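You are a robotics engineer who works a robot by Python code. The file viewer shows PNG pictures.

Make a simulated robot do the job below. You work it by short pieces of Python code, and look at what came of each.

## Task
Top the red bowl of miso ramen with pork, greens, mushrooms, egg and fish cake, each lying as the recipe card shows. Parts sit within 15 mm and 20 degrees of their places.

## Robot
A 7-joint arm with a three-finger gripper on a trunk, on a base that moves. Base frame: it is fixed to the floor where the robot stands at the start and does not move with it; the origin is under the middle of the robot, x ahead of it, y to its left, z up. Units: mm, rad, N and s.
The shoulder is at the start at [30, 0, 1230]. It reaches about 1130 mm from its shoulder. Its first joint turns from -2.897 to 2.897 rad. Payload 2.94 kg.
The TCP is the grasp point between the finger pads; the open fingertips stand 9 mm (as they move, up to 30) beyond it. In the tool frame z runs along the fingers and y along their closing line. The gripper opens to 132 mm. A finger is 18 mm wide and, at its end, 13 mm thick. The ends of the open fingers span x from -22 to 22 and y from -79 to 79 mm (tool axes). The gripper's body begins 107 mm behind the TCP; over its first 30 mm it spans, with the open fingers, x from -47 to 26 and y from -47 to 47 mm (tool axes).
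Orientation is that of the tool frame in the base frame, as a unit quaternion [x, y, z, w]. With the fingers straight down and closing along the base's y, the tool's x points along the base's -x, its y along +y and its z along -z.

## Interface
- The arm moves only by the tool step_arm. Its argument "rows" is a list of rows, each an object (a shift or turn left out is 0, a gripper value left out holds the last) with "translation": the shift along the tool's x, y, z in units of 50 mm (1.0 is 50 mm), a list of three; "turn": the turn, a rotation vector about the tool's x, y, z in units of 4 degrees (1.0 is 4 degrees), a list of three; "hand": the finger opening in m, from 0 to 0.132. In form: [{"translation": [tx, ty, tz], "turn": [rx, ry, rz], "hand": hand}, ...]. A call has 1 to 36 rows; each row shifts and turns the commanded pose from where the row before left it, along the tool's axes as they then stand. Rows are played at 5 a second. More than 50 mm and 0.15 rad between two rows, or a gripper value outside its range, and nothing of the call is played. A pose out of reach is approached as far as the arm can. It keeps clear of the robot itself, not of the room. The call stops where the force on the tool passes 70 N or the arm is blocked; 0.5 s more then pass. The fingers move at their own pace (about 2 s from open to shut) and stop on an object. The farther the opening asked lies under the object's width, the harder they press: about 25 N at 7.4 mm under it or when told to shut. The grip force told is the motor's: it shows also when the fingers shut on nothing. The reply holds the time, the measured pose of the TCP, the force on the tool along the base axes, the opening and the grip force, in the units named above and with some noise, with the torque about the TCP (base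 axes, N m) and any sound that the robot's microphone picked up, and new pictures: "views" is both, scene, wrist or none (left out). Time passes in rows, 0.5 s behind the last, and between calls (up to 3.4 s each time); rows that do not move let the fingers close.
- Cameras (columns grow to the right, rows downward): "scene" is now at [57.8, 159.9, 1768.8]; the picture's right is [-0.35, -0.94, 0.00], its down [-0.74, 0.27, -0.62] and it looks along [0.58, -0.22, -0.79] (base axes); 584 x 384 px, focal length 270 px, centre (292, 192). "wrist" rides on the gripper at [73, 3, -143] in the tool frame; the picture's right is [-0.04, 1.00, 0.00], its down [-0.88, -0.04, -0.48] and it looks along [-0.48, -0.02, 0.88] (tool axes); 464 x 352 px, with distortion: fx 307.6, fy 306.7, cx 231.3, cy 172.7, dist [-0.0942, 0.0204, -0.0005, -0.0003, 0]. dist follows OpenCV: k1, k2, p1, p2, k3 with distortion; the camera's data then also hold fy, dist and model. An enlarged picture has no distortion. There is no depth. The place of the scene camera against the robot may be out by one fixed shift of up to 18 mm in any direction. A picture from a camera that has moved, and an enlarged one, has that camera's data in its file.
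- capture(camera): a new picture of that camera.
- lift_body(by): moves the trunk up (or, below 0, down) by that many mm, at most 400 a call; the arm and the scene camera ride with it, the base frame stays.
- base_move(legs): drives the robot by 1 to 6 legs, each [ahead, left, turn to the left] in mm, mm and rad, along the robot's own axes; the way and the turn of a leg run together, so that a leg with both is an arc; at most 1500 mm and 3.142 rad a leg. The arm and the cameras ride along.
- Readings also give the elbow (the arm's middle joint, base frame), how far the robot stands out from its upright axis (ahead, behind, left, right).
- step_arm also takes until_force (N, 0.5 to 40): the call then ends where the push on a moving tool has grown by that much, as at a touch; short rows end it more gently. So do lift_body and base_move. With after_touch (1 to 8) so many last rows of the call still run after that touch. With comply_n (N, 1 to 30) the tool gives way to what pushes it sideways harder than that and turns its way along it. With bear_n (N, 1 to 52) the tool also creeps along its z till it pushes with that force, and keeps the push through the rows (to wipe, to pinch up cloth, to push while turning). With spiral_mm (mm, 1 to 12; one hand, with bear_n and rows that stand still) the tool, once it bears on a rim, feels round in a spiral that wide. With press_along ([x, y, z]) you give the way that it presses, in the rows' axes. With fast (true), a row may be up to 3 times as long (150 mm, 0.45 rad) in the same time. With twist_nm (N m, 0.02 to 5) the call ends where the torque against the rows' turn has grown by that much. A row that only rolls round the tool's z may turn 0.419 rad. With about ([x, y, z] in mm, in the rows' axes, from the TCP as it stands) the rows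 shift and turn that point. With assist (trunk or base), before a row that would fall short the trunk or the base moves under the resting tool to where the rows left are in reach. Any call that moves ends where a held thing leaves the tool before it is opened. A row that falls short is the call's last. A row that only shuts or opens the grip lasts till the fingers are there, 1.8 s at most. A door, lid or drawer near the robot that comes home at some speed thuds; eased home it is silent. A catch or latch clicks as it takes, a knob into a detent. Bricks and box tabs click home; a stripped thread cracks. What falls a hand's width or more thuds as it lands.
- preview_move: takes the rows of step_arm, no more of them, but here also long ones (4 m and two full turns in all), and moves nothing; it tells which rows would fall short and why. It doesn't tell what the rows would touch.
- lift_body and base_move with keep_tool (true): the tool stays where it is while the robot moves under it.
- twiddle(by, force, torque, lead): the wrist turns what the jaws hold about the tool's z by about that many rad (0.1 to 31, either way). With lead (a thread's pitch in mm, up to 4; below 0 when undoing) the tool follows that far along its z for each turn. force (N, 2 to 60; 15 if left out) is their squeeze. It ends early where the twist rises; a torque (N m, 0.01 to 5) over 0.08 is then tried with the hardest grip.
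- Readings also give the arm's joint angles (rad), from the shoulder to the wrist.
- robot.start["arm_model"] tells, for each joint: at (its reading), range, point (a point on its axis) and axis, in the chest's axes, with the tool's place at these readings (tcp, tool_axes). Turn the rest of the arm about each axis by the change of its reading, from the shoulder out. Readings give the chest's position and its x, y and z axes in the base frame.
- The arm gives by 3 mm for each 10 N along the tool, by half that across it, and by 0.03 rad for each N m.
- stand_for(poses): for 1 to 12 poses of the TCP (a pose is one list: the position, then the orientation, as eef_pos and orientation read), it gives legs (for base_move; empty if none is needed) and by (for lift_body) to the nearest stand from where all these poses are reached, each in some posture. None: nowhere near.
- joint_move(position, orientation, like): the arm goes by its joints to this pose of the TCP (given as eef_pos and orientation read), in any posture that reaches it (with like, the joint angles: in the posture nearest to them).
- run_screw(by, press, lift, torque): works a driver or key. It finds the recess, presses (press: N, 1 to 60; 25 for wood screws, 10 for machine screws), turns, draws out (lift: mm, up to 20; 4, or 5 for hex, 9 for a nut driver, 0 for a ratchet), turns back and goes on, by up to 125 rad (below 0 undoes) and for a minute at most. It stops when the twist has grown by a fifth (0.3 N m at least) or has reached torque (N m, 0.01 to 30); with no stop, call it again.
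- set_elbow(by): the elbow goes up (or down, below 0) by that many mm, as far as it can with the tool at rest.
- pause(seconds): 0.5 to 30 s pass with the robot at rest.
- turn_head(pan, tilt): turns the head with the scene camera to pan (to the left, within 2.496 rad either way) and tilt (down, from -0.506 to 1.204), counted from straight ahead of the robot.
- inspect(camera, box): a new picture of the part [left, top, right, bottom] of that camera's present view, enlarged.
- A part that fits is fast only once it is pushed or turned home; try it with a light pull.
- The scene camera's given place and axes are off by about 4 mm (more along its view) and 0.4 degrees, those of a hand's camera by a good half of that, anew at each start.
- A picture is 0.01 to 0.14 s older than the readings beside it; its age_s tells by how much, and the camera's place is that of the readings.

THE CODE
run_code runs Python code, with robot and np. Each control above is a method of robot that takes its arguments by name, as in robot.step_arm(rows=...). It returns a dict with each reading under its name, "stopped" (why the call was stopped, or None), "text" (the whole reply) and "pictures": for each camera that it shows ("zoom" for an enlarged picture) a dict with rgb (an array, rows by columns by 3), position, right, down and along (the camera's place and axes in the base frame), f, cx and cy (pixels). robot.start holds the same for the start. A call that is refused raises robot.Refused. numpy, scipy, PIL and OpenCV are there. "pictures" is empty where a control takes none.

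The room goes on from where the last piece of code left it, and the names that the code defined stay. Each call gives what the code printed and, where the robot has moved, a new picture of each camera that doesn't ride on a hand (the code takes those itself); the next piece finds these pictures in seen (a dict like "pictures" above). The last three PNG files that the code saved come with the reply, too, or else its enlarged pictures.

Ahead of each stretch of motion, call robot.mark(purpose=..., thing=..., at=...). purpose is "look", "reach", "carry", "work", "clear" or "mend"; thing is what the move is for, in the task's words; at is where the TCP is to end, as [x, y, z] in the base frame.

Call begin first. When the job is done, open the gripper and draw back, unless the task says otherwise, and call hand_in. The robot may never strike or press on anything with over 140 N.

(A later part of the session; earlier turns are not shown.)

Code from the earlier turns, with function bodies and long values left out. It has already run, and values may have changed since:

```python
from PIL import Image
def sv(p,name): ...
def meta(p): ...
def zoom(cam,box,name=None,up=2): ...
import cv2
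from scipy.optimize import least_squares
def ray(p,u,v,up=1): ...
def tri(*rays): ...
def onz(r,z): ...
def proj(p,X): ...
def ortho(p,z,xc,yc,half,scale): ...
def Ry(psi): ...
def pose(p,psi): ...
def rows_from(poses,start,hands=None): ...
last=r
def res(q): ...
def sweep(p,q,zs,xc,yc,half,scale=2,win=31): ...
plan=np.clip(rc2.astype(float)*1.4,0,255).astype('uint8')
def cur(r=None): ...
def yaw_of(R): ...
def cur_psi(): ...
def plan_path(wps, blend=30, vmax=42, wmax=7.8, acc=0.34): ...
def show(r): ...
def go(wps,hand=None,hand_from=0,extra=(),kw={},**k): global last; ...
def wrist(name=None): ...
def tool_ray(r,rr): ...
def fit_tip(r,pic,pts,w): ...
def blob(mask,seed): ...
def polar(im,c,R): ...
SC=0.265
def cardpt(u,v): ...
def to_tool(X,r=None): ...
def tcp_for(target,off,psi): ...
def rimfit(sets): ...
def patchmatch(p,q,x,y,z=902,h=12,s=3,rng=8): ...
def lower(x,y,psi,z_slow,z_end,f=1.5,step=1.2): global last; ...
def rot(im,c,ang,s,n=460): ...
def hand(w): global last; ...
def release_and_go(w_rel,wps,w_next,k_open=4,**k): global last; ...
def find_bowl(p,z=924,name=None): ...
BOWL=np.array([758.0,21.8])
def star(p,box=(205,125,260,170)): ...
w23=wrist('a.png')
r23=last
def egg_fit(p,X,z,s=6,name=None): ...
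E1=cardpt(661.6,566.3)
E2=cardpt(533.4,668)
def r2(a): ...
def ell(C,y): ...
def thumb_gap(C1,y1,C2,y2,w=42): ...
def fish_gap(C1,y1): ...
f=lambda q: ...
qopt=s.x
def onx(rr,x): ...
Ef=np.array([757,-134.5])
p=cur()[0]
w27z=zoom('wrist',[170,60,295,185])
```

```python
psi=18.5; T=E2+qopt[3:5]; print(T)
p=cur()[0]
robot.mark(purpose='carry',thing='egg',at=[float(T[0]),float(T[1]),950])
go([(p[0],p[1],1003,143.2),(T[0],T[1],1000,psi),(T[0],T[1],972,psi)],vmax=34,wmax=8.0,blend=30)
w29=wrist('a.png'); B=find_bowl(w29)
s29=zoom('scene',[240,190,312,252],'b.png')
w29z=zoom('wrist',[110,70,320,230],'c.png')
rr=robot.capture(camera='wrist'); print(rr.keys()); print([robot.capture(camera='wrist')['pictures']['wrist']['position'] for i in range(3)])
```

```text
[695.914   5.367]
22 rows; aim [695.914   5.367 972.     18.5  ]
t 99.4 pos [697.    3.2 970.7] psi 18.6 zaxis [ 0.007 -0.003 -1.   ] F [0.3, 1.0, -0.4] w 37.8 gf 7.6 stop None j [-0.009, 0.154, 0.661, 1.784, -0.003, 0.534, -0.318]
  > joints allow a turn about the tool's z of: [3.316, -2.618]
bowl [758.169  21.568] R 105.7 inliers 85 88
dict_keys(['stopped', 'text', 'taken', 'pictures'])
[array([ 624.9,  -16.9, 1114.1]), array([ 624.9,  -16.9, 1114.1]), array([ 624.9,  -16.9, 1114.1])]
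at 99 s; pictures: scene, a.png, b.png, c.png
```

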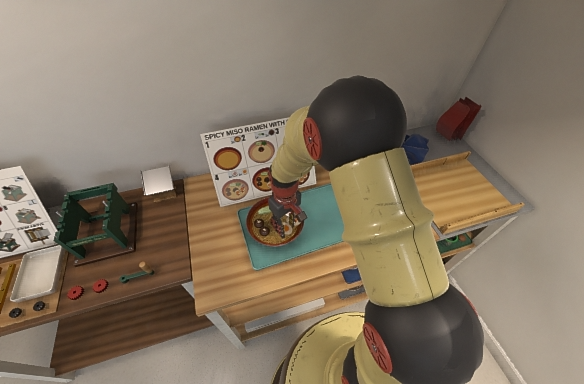

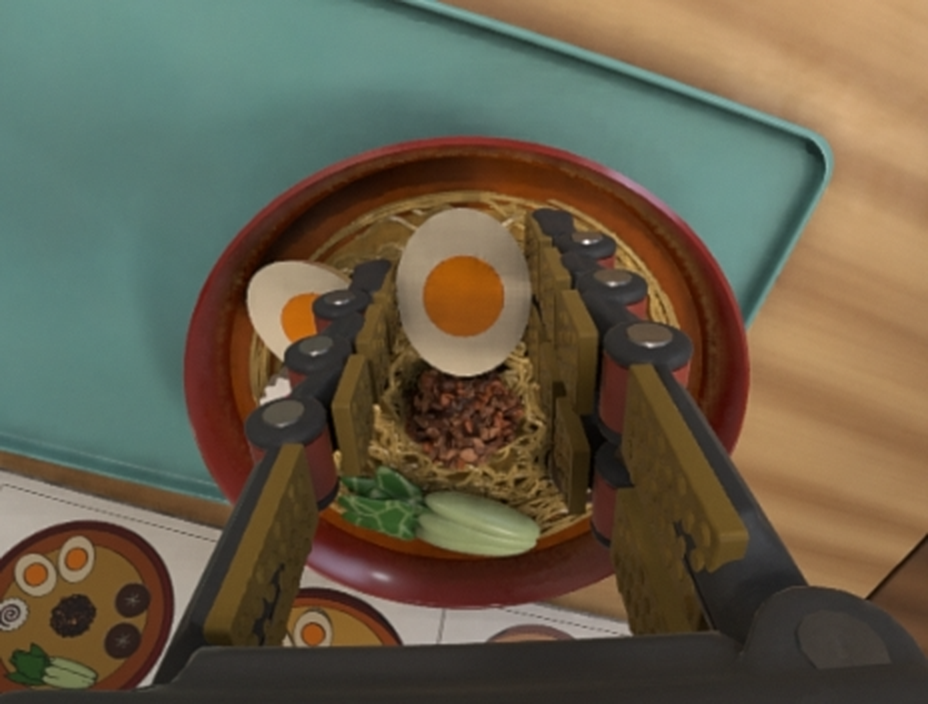

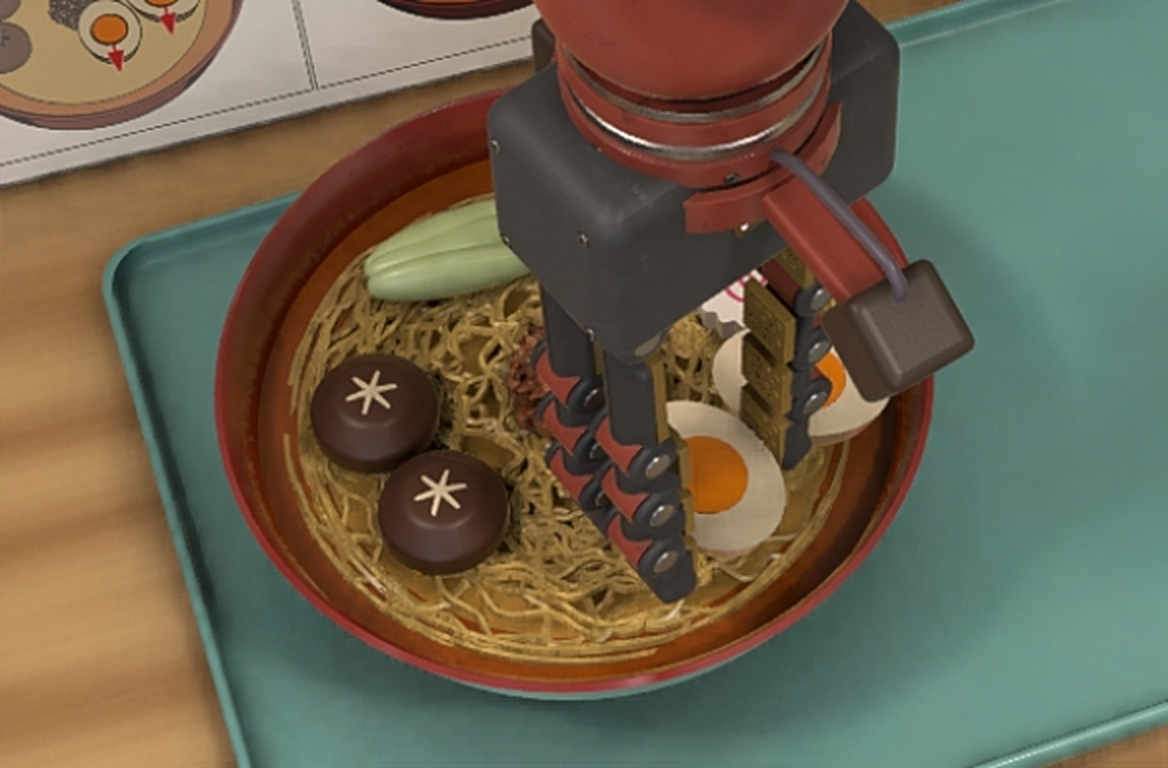

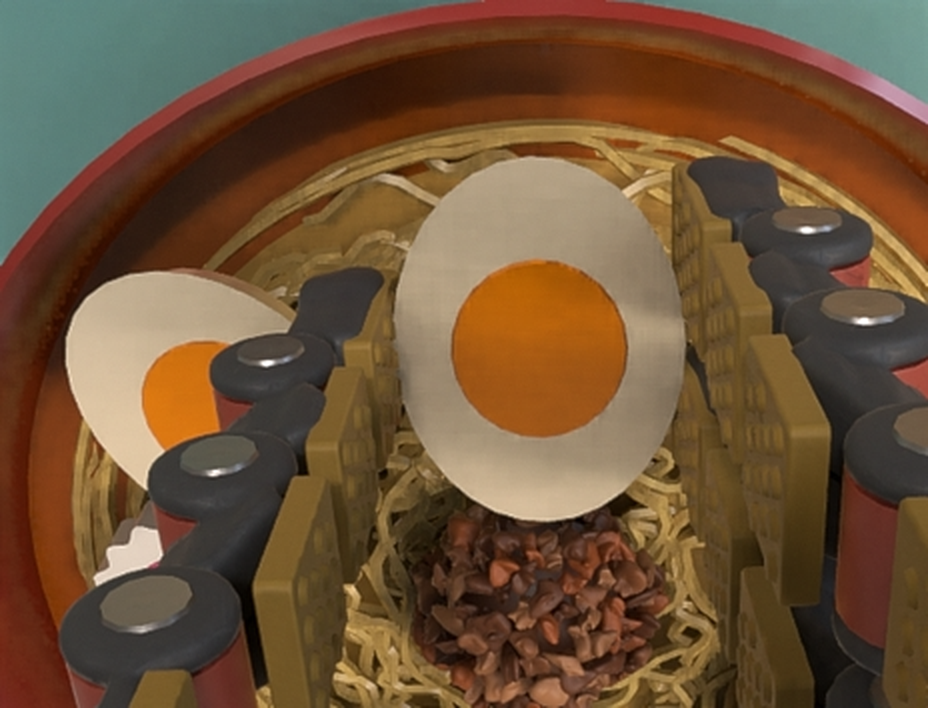

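```python
pts=[(147,492),(110,450),(80,400),(66,350),(75,305),(105,280),(150,272),(200,279),(250,297),(290,320)]
P=np.array([onz(ray(w29z,*u,2),926.3)[:2] for u in pts])
Py=np.array([onz(ray(w29z,*u,2),926.8)[:2] for u in [(142,390),(150,362),(175,345),(210,342),(150,425),(165,448)]])
def res(q):
    Q=(P-q[:2])@r2(q[2]); return np.r_[(np.hypot(Q[:,0]/26.7,Q[:,1]/19.7)-1)*22, np.linalg.norm(Py-q[:2],axis=1)-12.2]
s=least_squares(res,[730,-40,60]); print(s.x,s.fun.std()); e1=s.x
Hh=onz(ray(w29z,540,348,2),w29z['position'][2]-143-23.3); print('held',Hh,'tcp',cur()[0])
for T in ([695.9,5.4],[696.5,4.5],[696,4.5],[697,4]): print(T,thumb_gap(e1[:2],e1[2],np.array(T),18.5,43),np.linalg.norm(T-E2))
print(np.linalg.norm(e1[:2]-E1))
```

```text
[730.48  -39.705  59.958] 0.4839971456459982
held [696.684   3.246 947.8  ] tcp [697.    3.2 970.7]
[695.9, 5.4] 1.377349297592749 6.133303872135543
[696.5, 4.5] 0.3604863897808972 5.059919136230703
[696, 4.5] 0.770022642940742 5.4042450611846355
[697, 4] -0.20581629803465518 4.354341541298669
7.347811059503649
at 99 s; pictures: none, as the robot has not moved
```

```python
lower(696.3,4.8,18.5,954,945,step=1.0)
w30=wrist('a.png')
s30=zoom('scene',[240,190,312,252],'b.png')
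```

```text
t 102.1 pos [693.7   4.1 948.8] psi 18.6 zaxis [-0.004 -0.003 -1.   ] F [-0.5, -0.5, 2.9] w 37.8 gf 8.0 stop stopped in row 11: the force on the tool changed by as much as was asked; the commanded pose now lies on the row's line, as far along as the tool got j [-0.012, 0.192, 0.681, 1.766, 0.0, 0.503, -0.316]
  > joints allow a turn about the tool's z of: [3.316, -2.618]
  > stopped in row 11: the force on the tool changed by as much as was asked; the commanded pose now lies on the row's line, as far along as the tool got
at 102 s; pictures: scene, a.png, b.png
```

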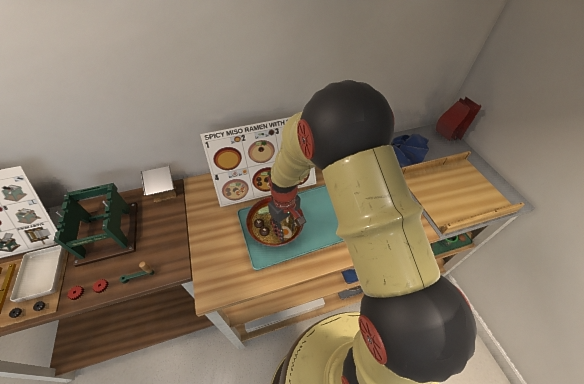

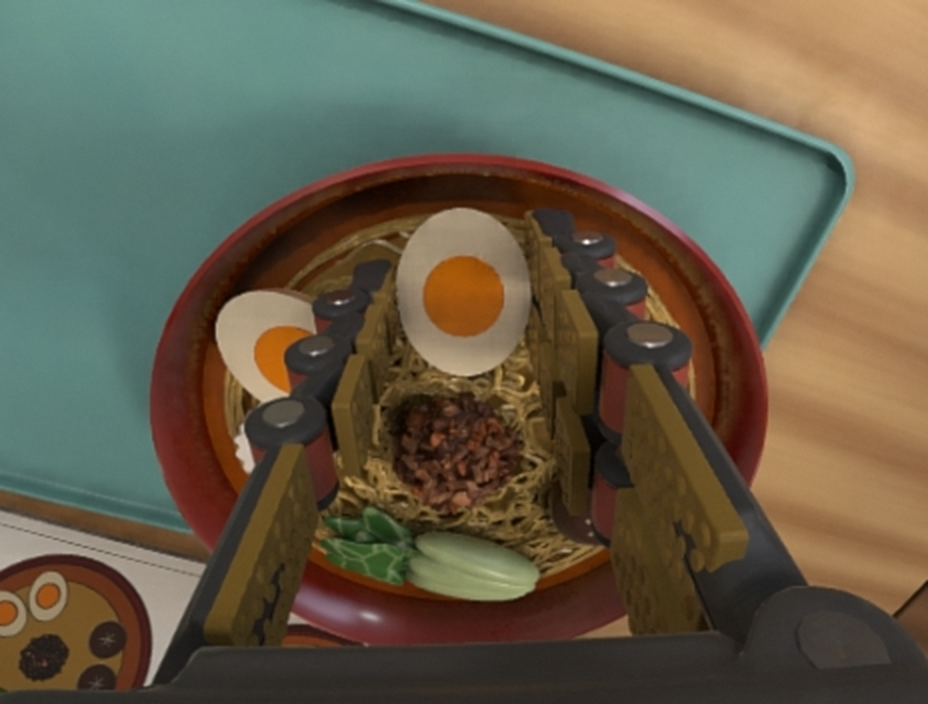

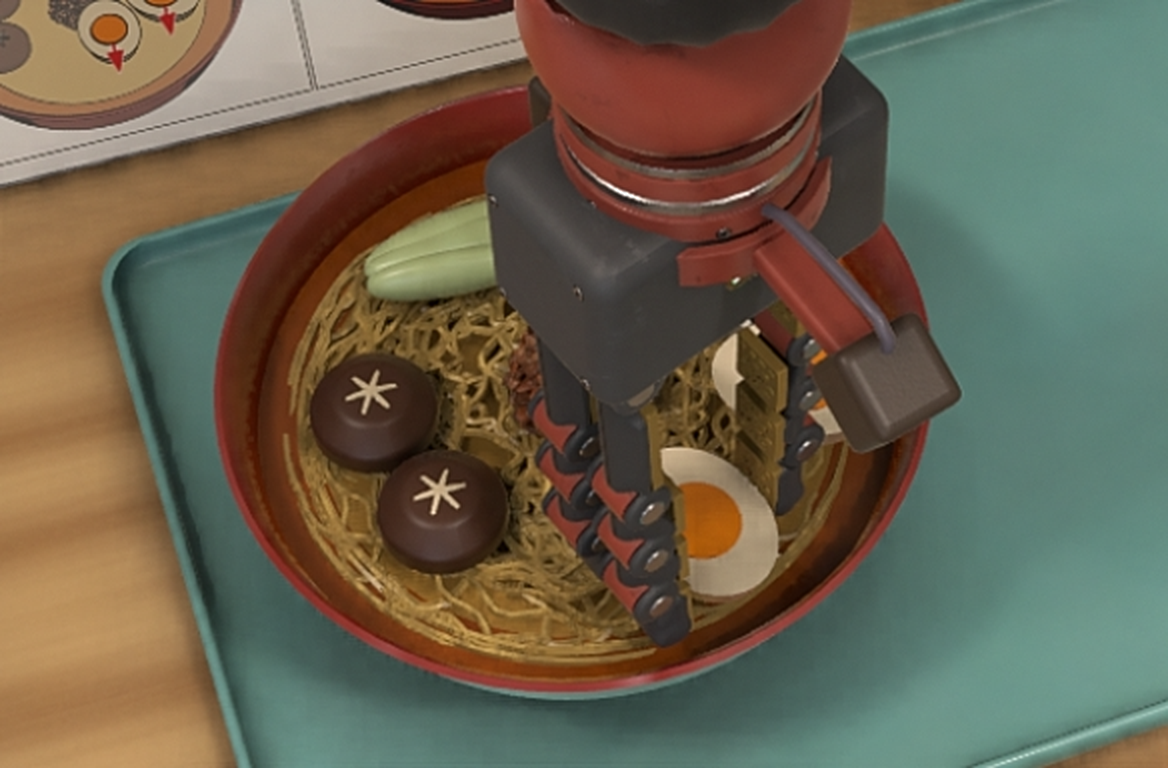

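```python
robot.mark(purpose='clear',thing='egg',at=[694,4,1130])
p=cur()[0]
release_and_go(43,[(p[0],p[1],1000,18.5),(p[0],p[1],1130,18.5)],132,k_open=3,vmax=30)
w31=wrist(); B=find_bowl(w31)
w31z=zoom('wrist',[120,35,345,235],'a.png')
fin=ortho(w31z,922,*B,450*SC+0.01,1/SC)
Image.fromarray(np.hstack([fin,plan])).resize((1400,700),Image.LANCZOS).save('b.png')
Image.fromarray(fin).save('c.png')
```

```text
t 105.0 pos [ 693.9    3.3 1131.3] psi 18.3 zaxis [ 0.001  0.008 -1.   ] F [0.1, -0.1, 0.1] w 131.8 gf 0.1 stop None j [-0.003, -0.03, 0.497, 1.799, 0.012, 0.871, -0.326]
  > joints allow a turn about the tool's z of: [3.316, -2.618]
bowl [756.36   20.116] R 104.5 inliers 99 118
at 105 s; pictures: scene, a.png, b.png, c.png
```

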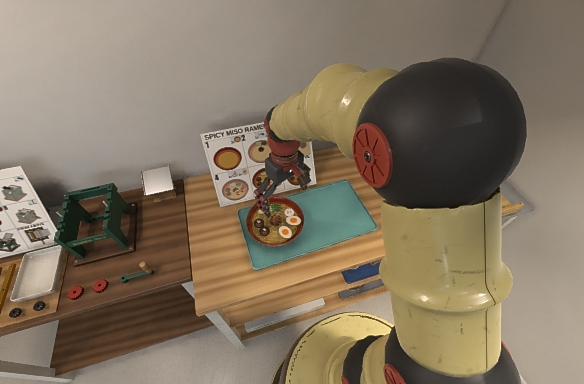

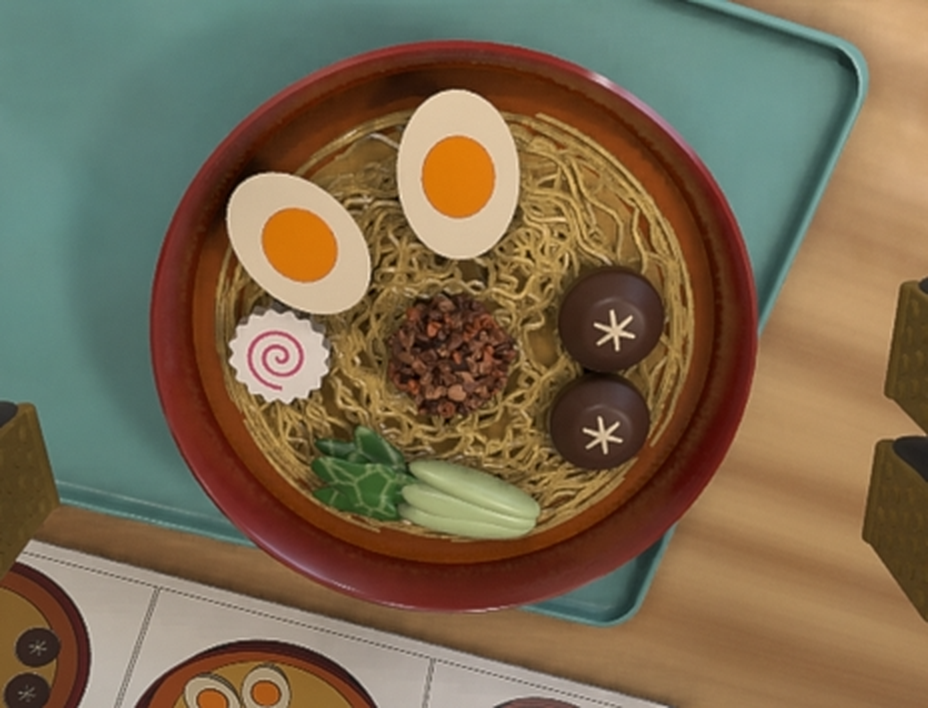

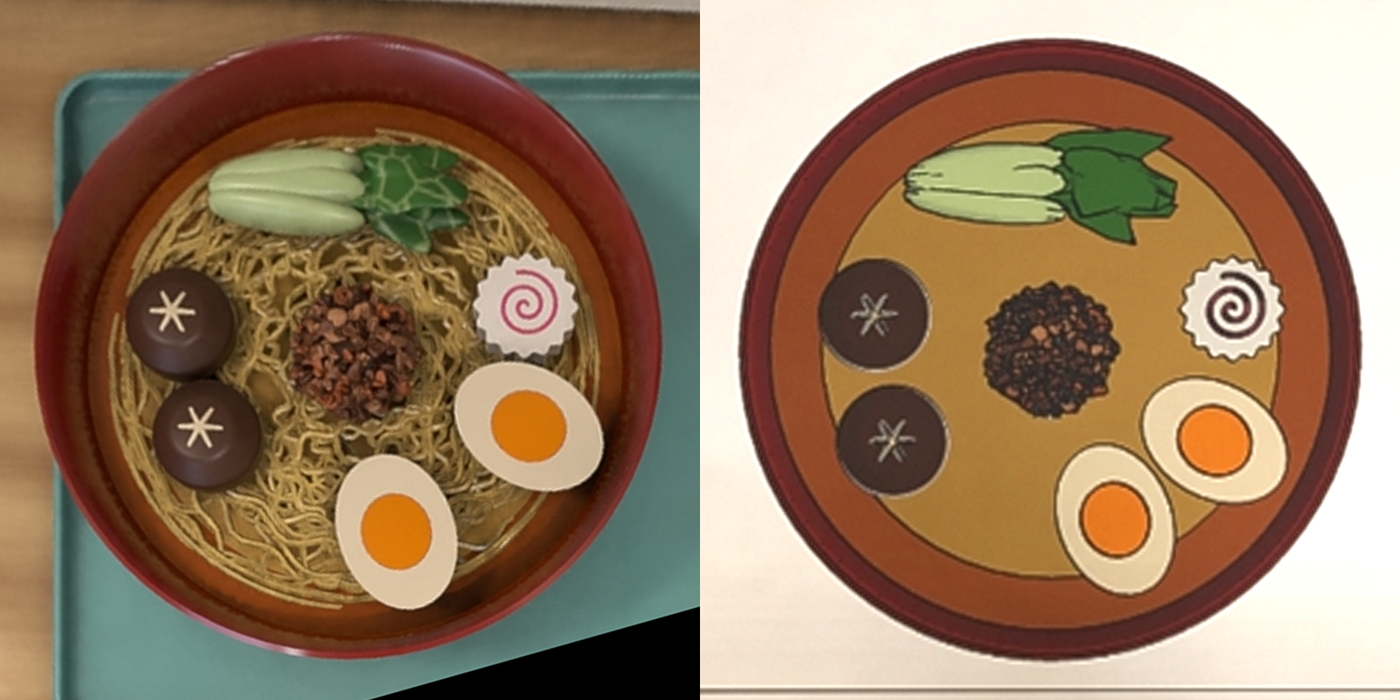

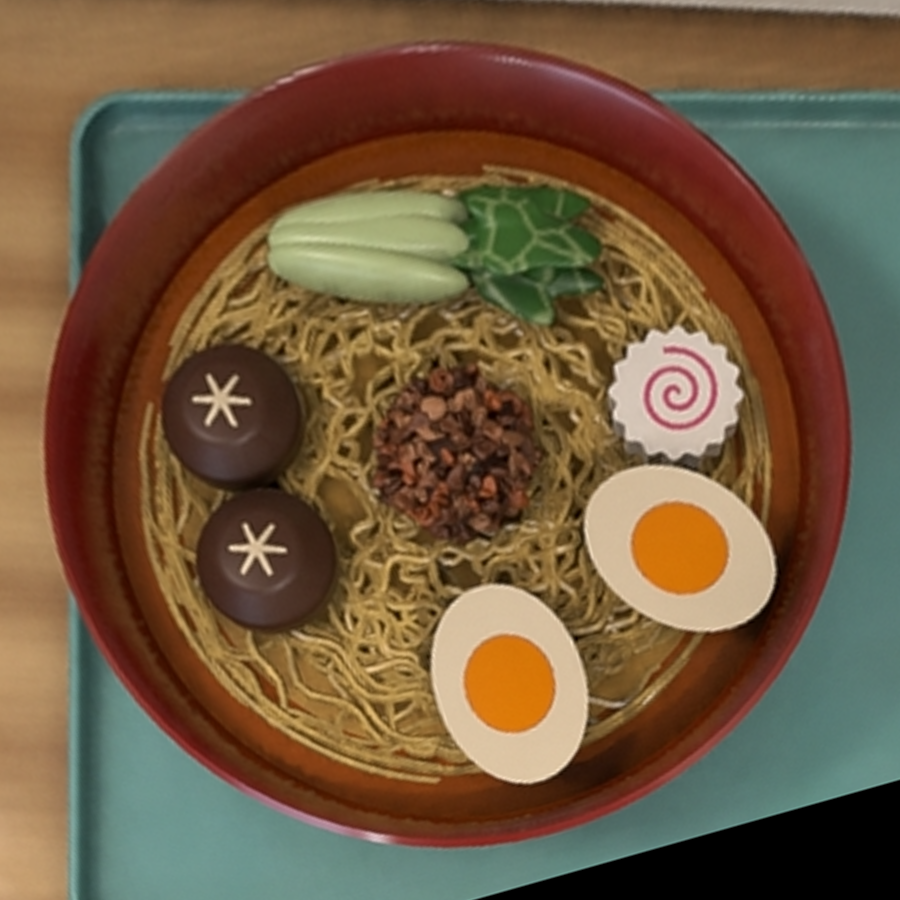

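```python
cam=np.array(w31z['position'])
def at(u,v,z):
    X=np.array([B[0]-(v-450)*SC,B[1]-(u-450)*SC,922]); return (cam+(X-cam)*(z-cam[2])/(922-cam[2]))[:2]
Bc=at(448,445,924)
for k,(u,z,c) in {'pork':((456,455),916,(452,451)),'greens':((436,250),917,(438,241)),'mush1':((222,401),925,(225,404)),'mush2':((258,549),925,(247,566)),'fish':((675,393),917,(684.3,397)),'egg1':((680,548),926.5,(661.6,566.3)),'egg2':((510,683),926.5,(533.4,668))}.items():
    print(k,round(np.linalg.norm(at(*u,z)-Bc-(cardpt(*c)-BOWL)),1))
print('greens yaw',np.degrees(np.arctan2(*(at(468,240,917)-at(268,245,917))[::-1])))
o=fin.astype(int)
for sd in ((620,520),(470,620)): print(cv2.fitEllipse(blob(cv2.morphologyEx((o[...,2]>125).astype('uint8'),cv2.MORPH_OPEN,np.ones((9,9),'uint8'))>0,sd)))
zoom('scene',[240,190,312,252],'a.png');
```

```text
pork 1.0
greens 1.8
mush1 2.1
mush2 5.0
fish 4.2
egg1 6.7
egg2 6.8
greens yaw -88.56790381583545
((679.3702392578125, 547.8222045898438), (148.84971618652344, 202.0438995361328), 120.93443298339844)
((509.1534118652344, 683.3421020507812), (148.70172119140625, 202.66818237304688), 161.183349609375)
at 105 s; pictures: a.png
```

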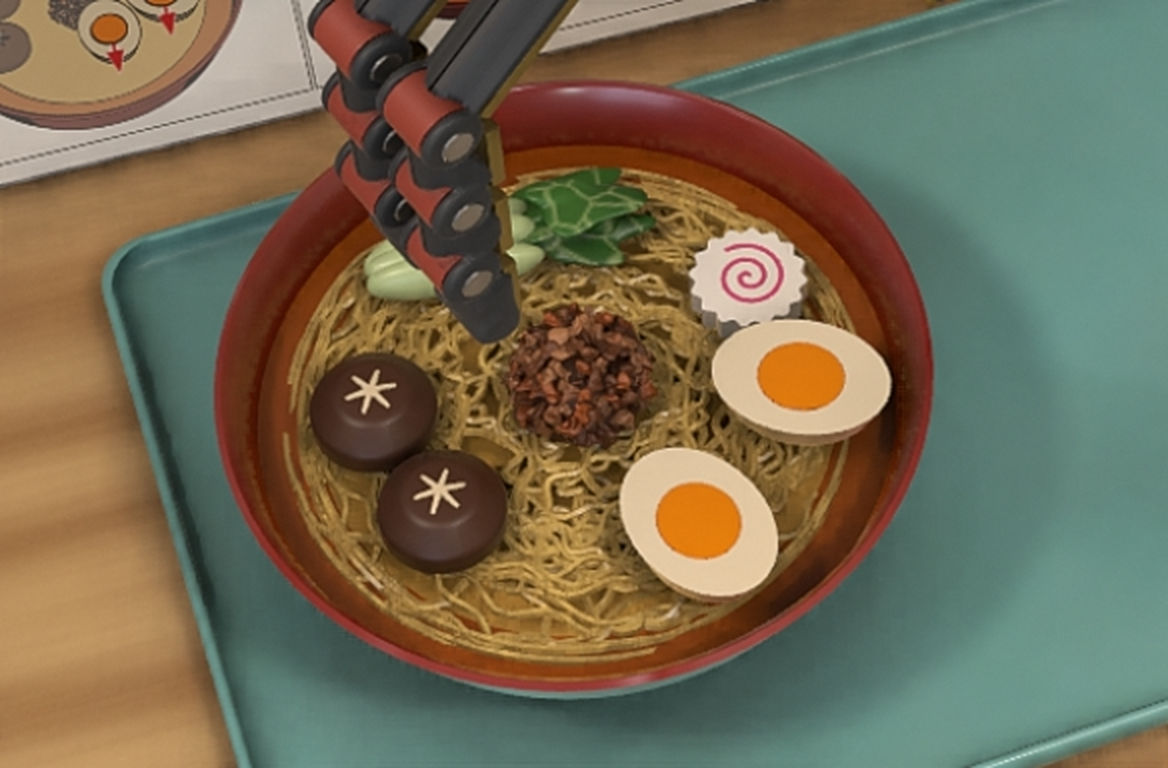

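Request:
hand_in()

```text
Handed in.
```

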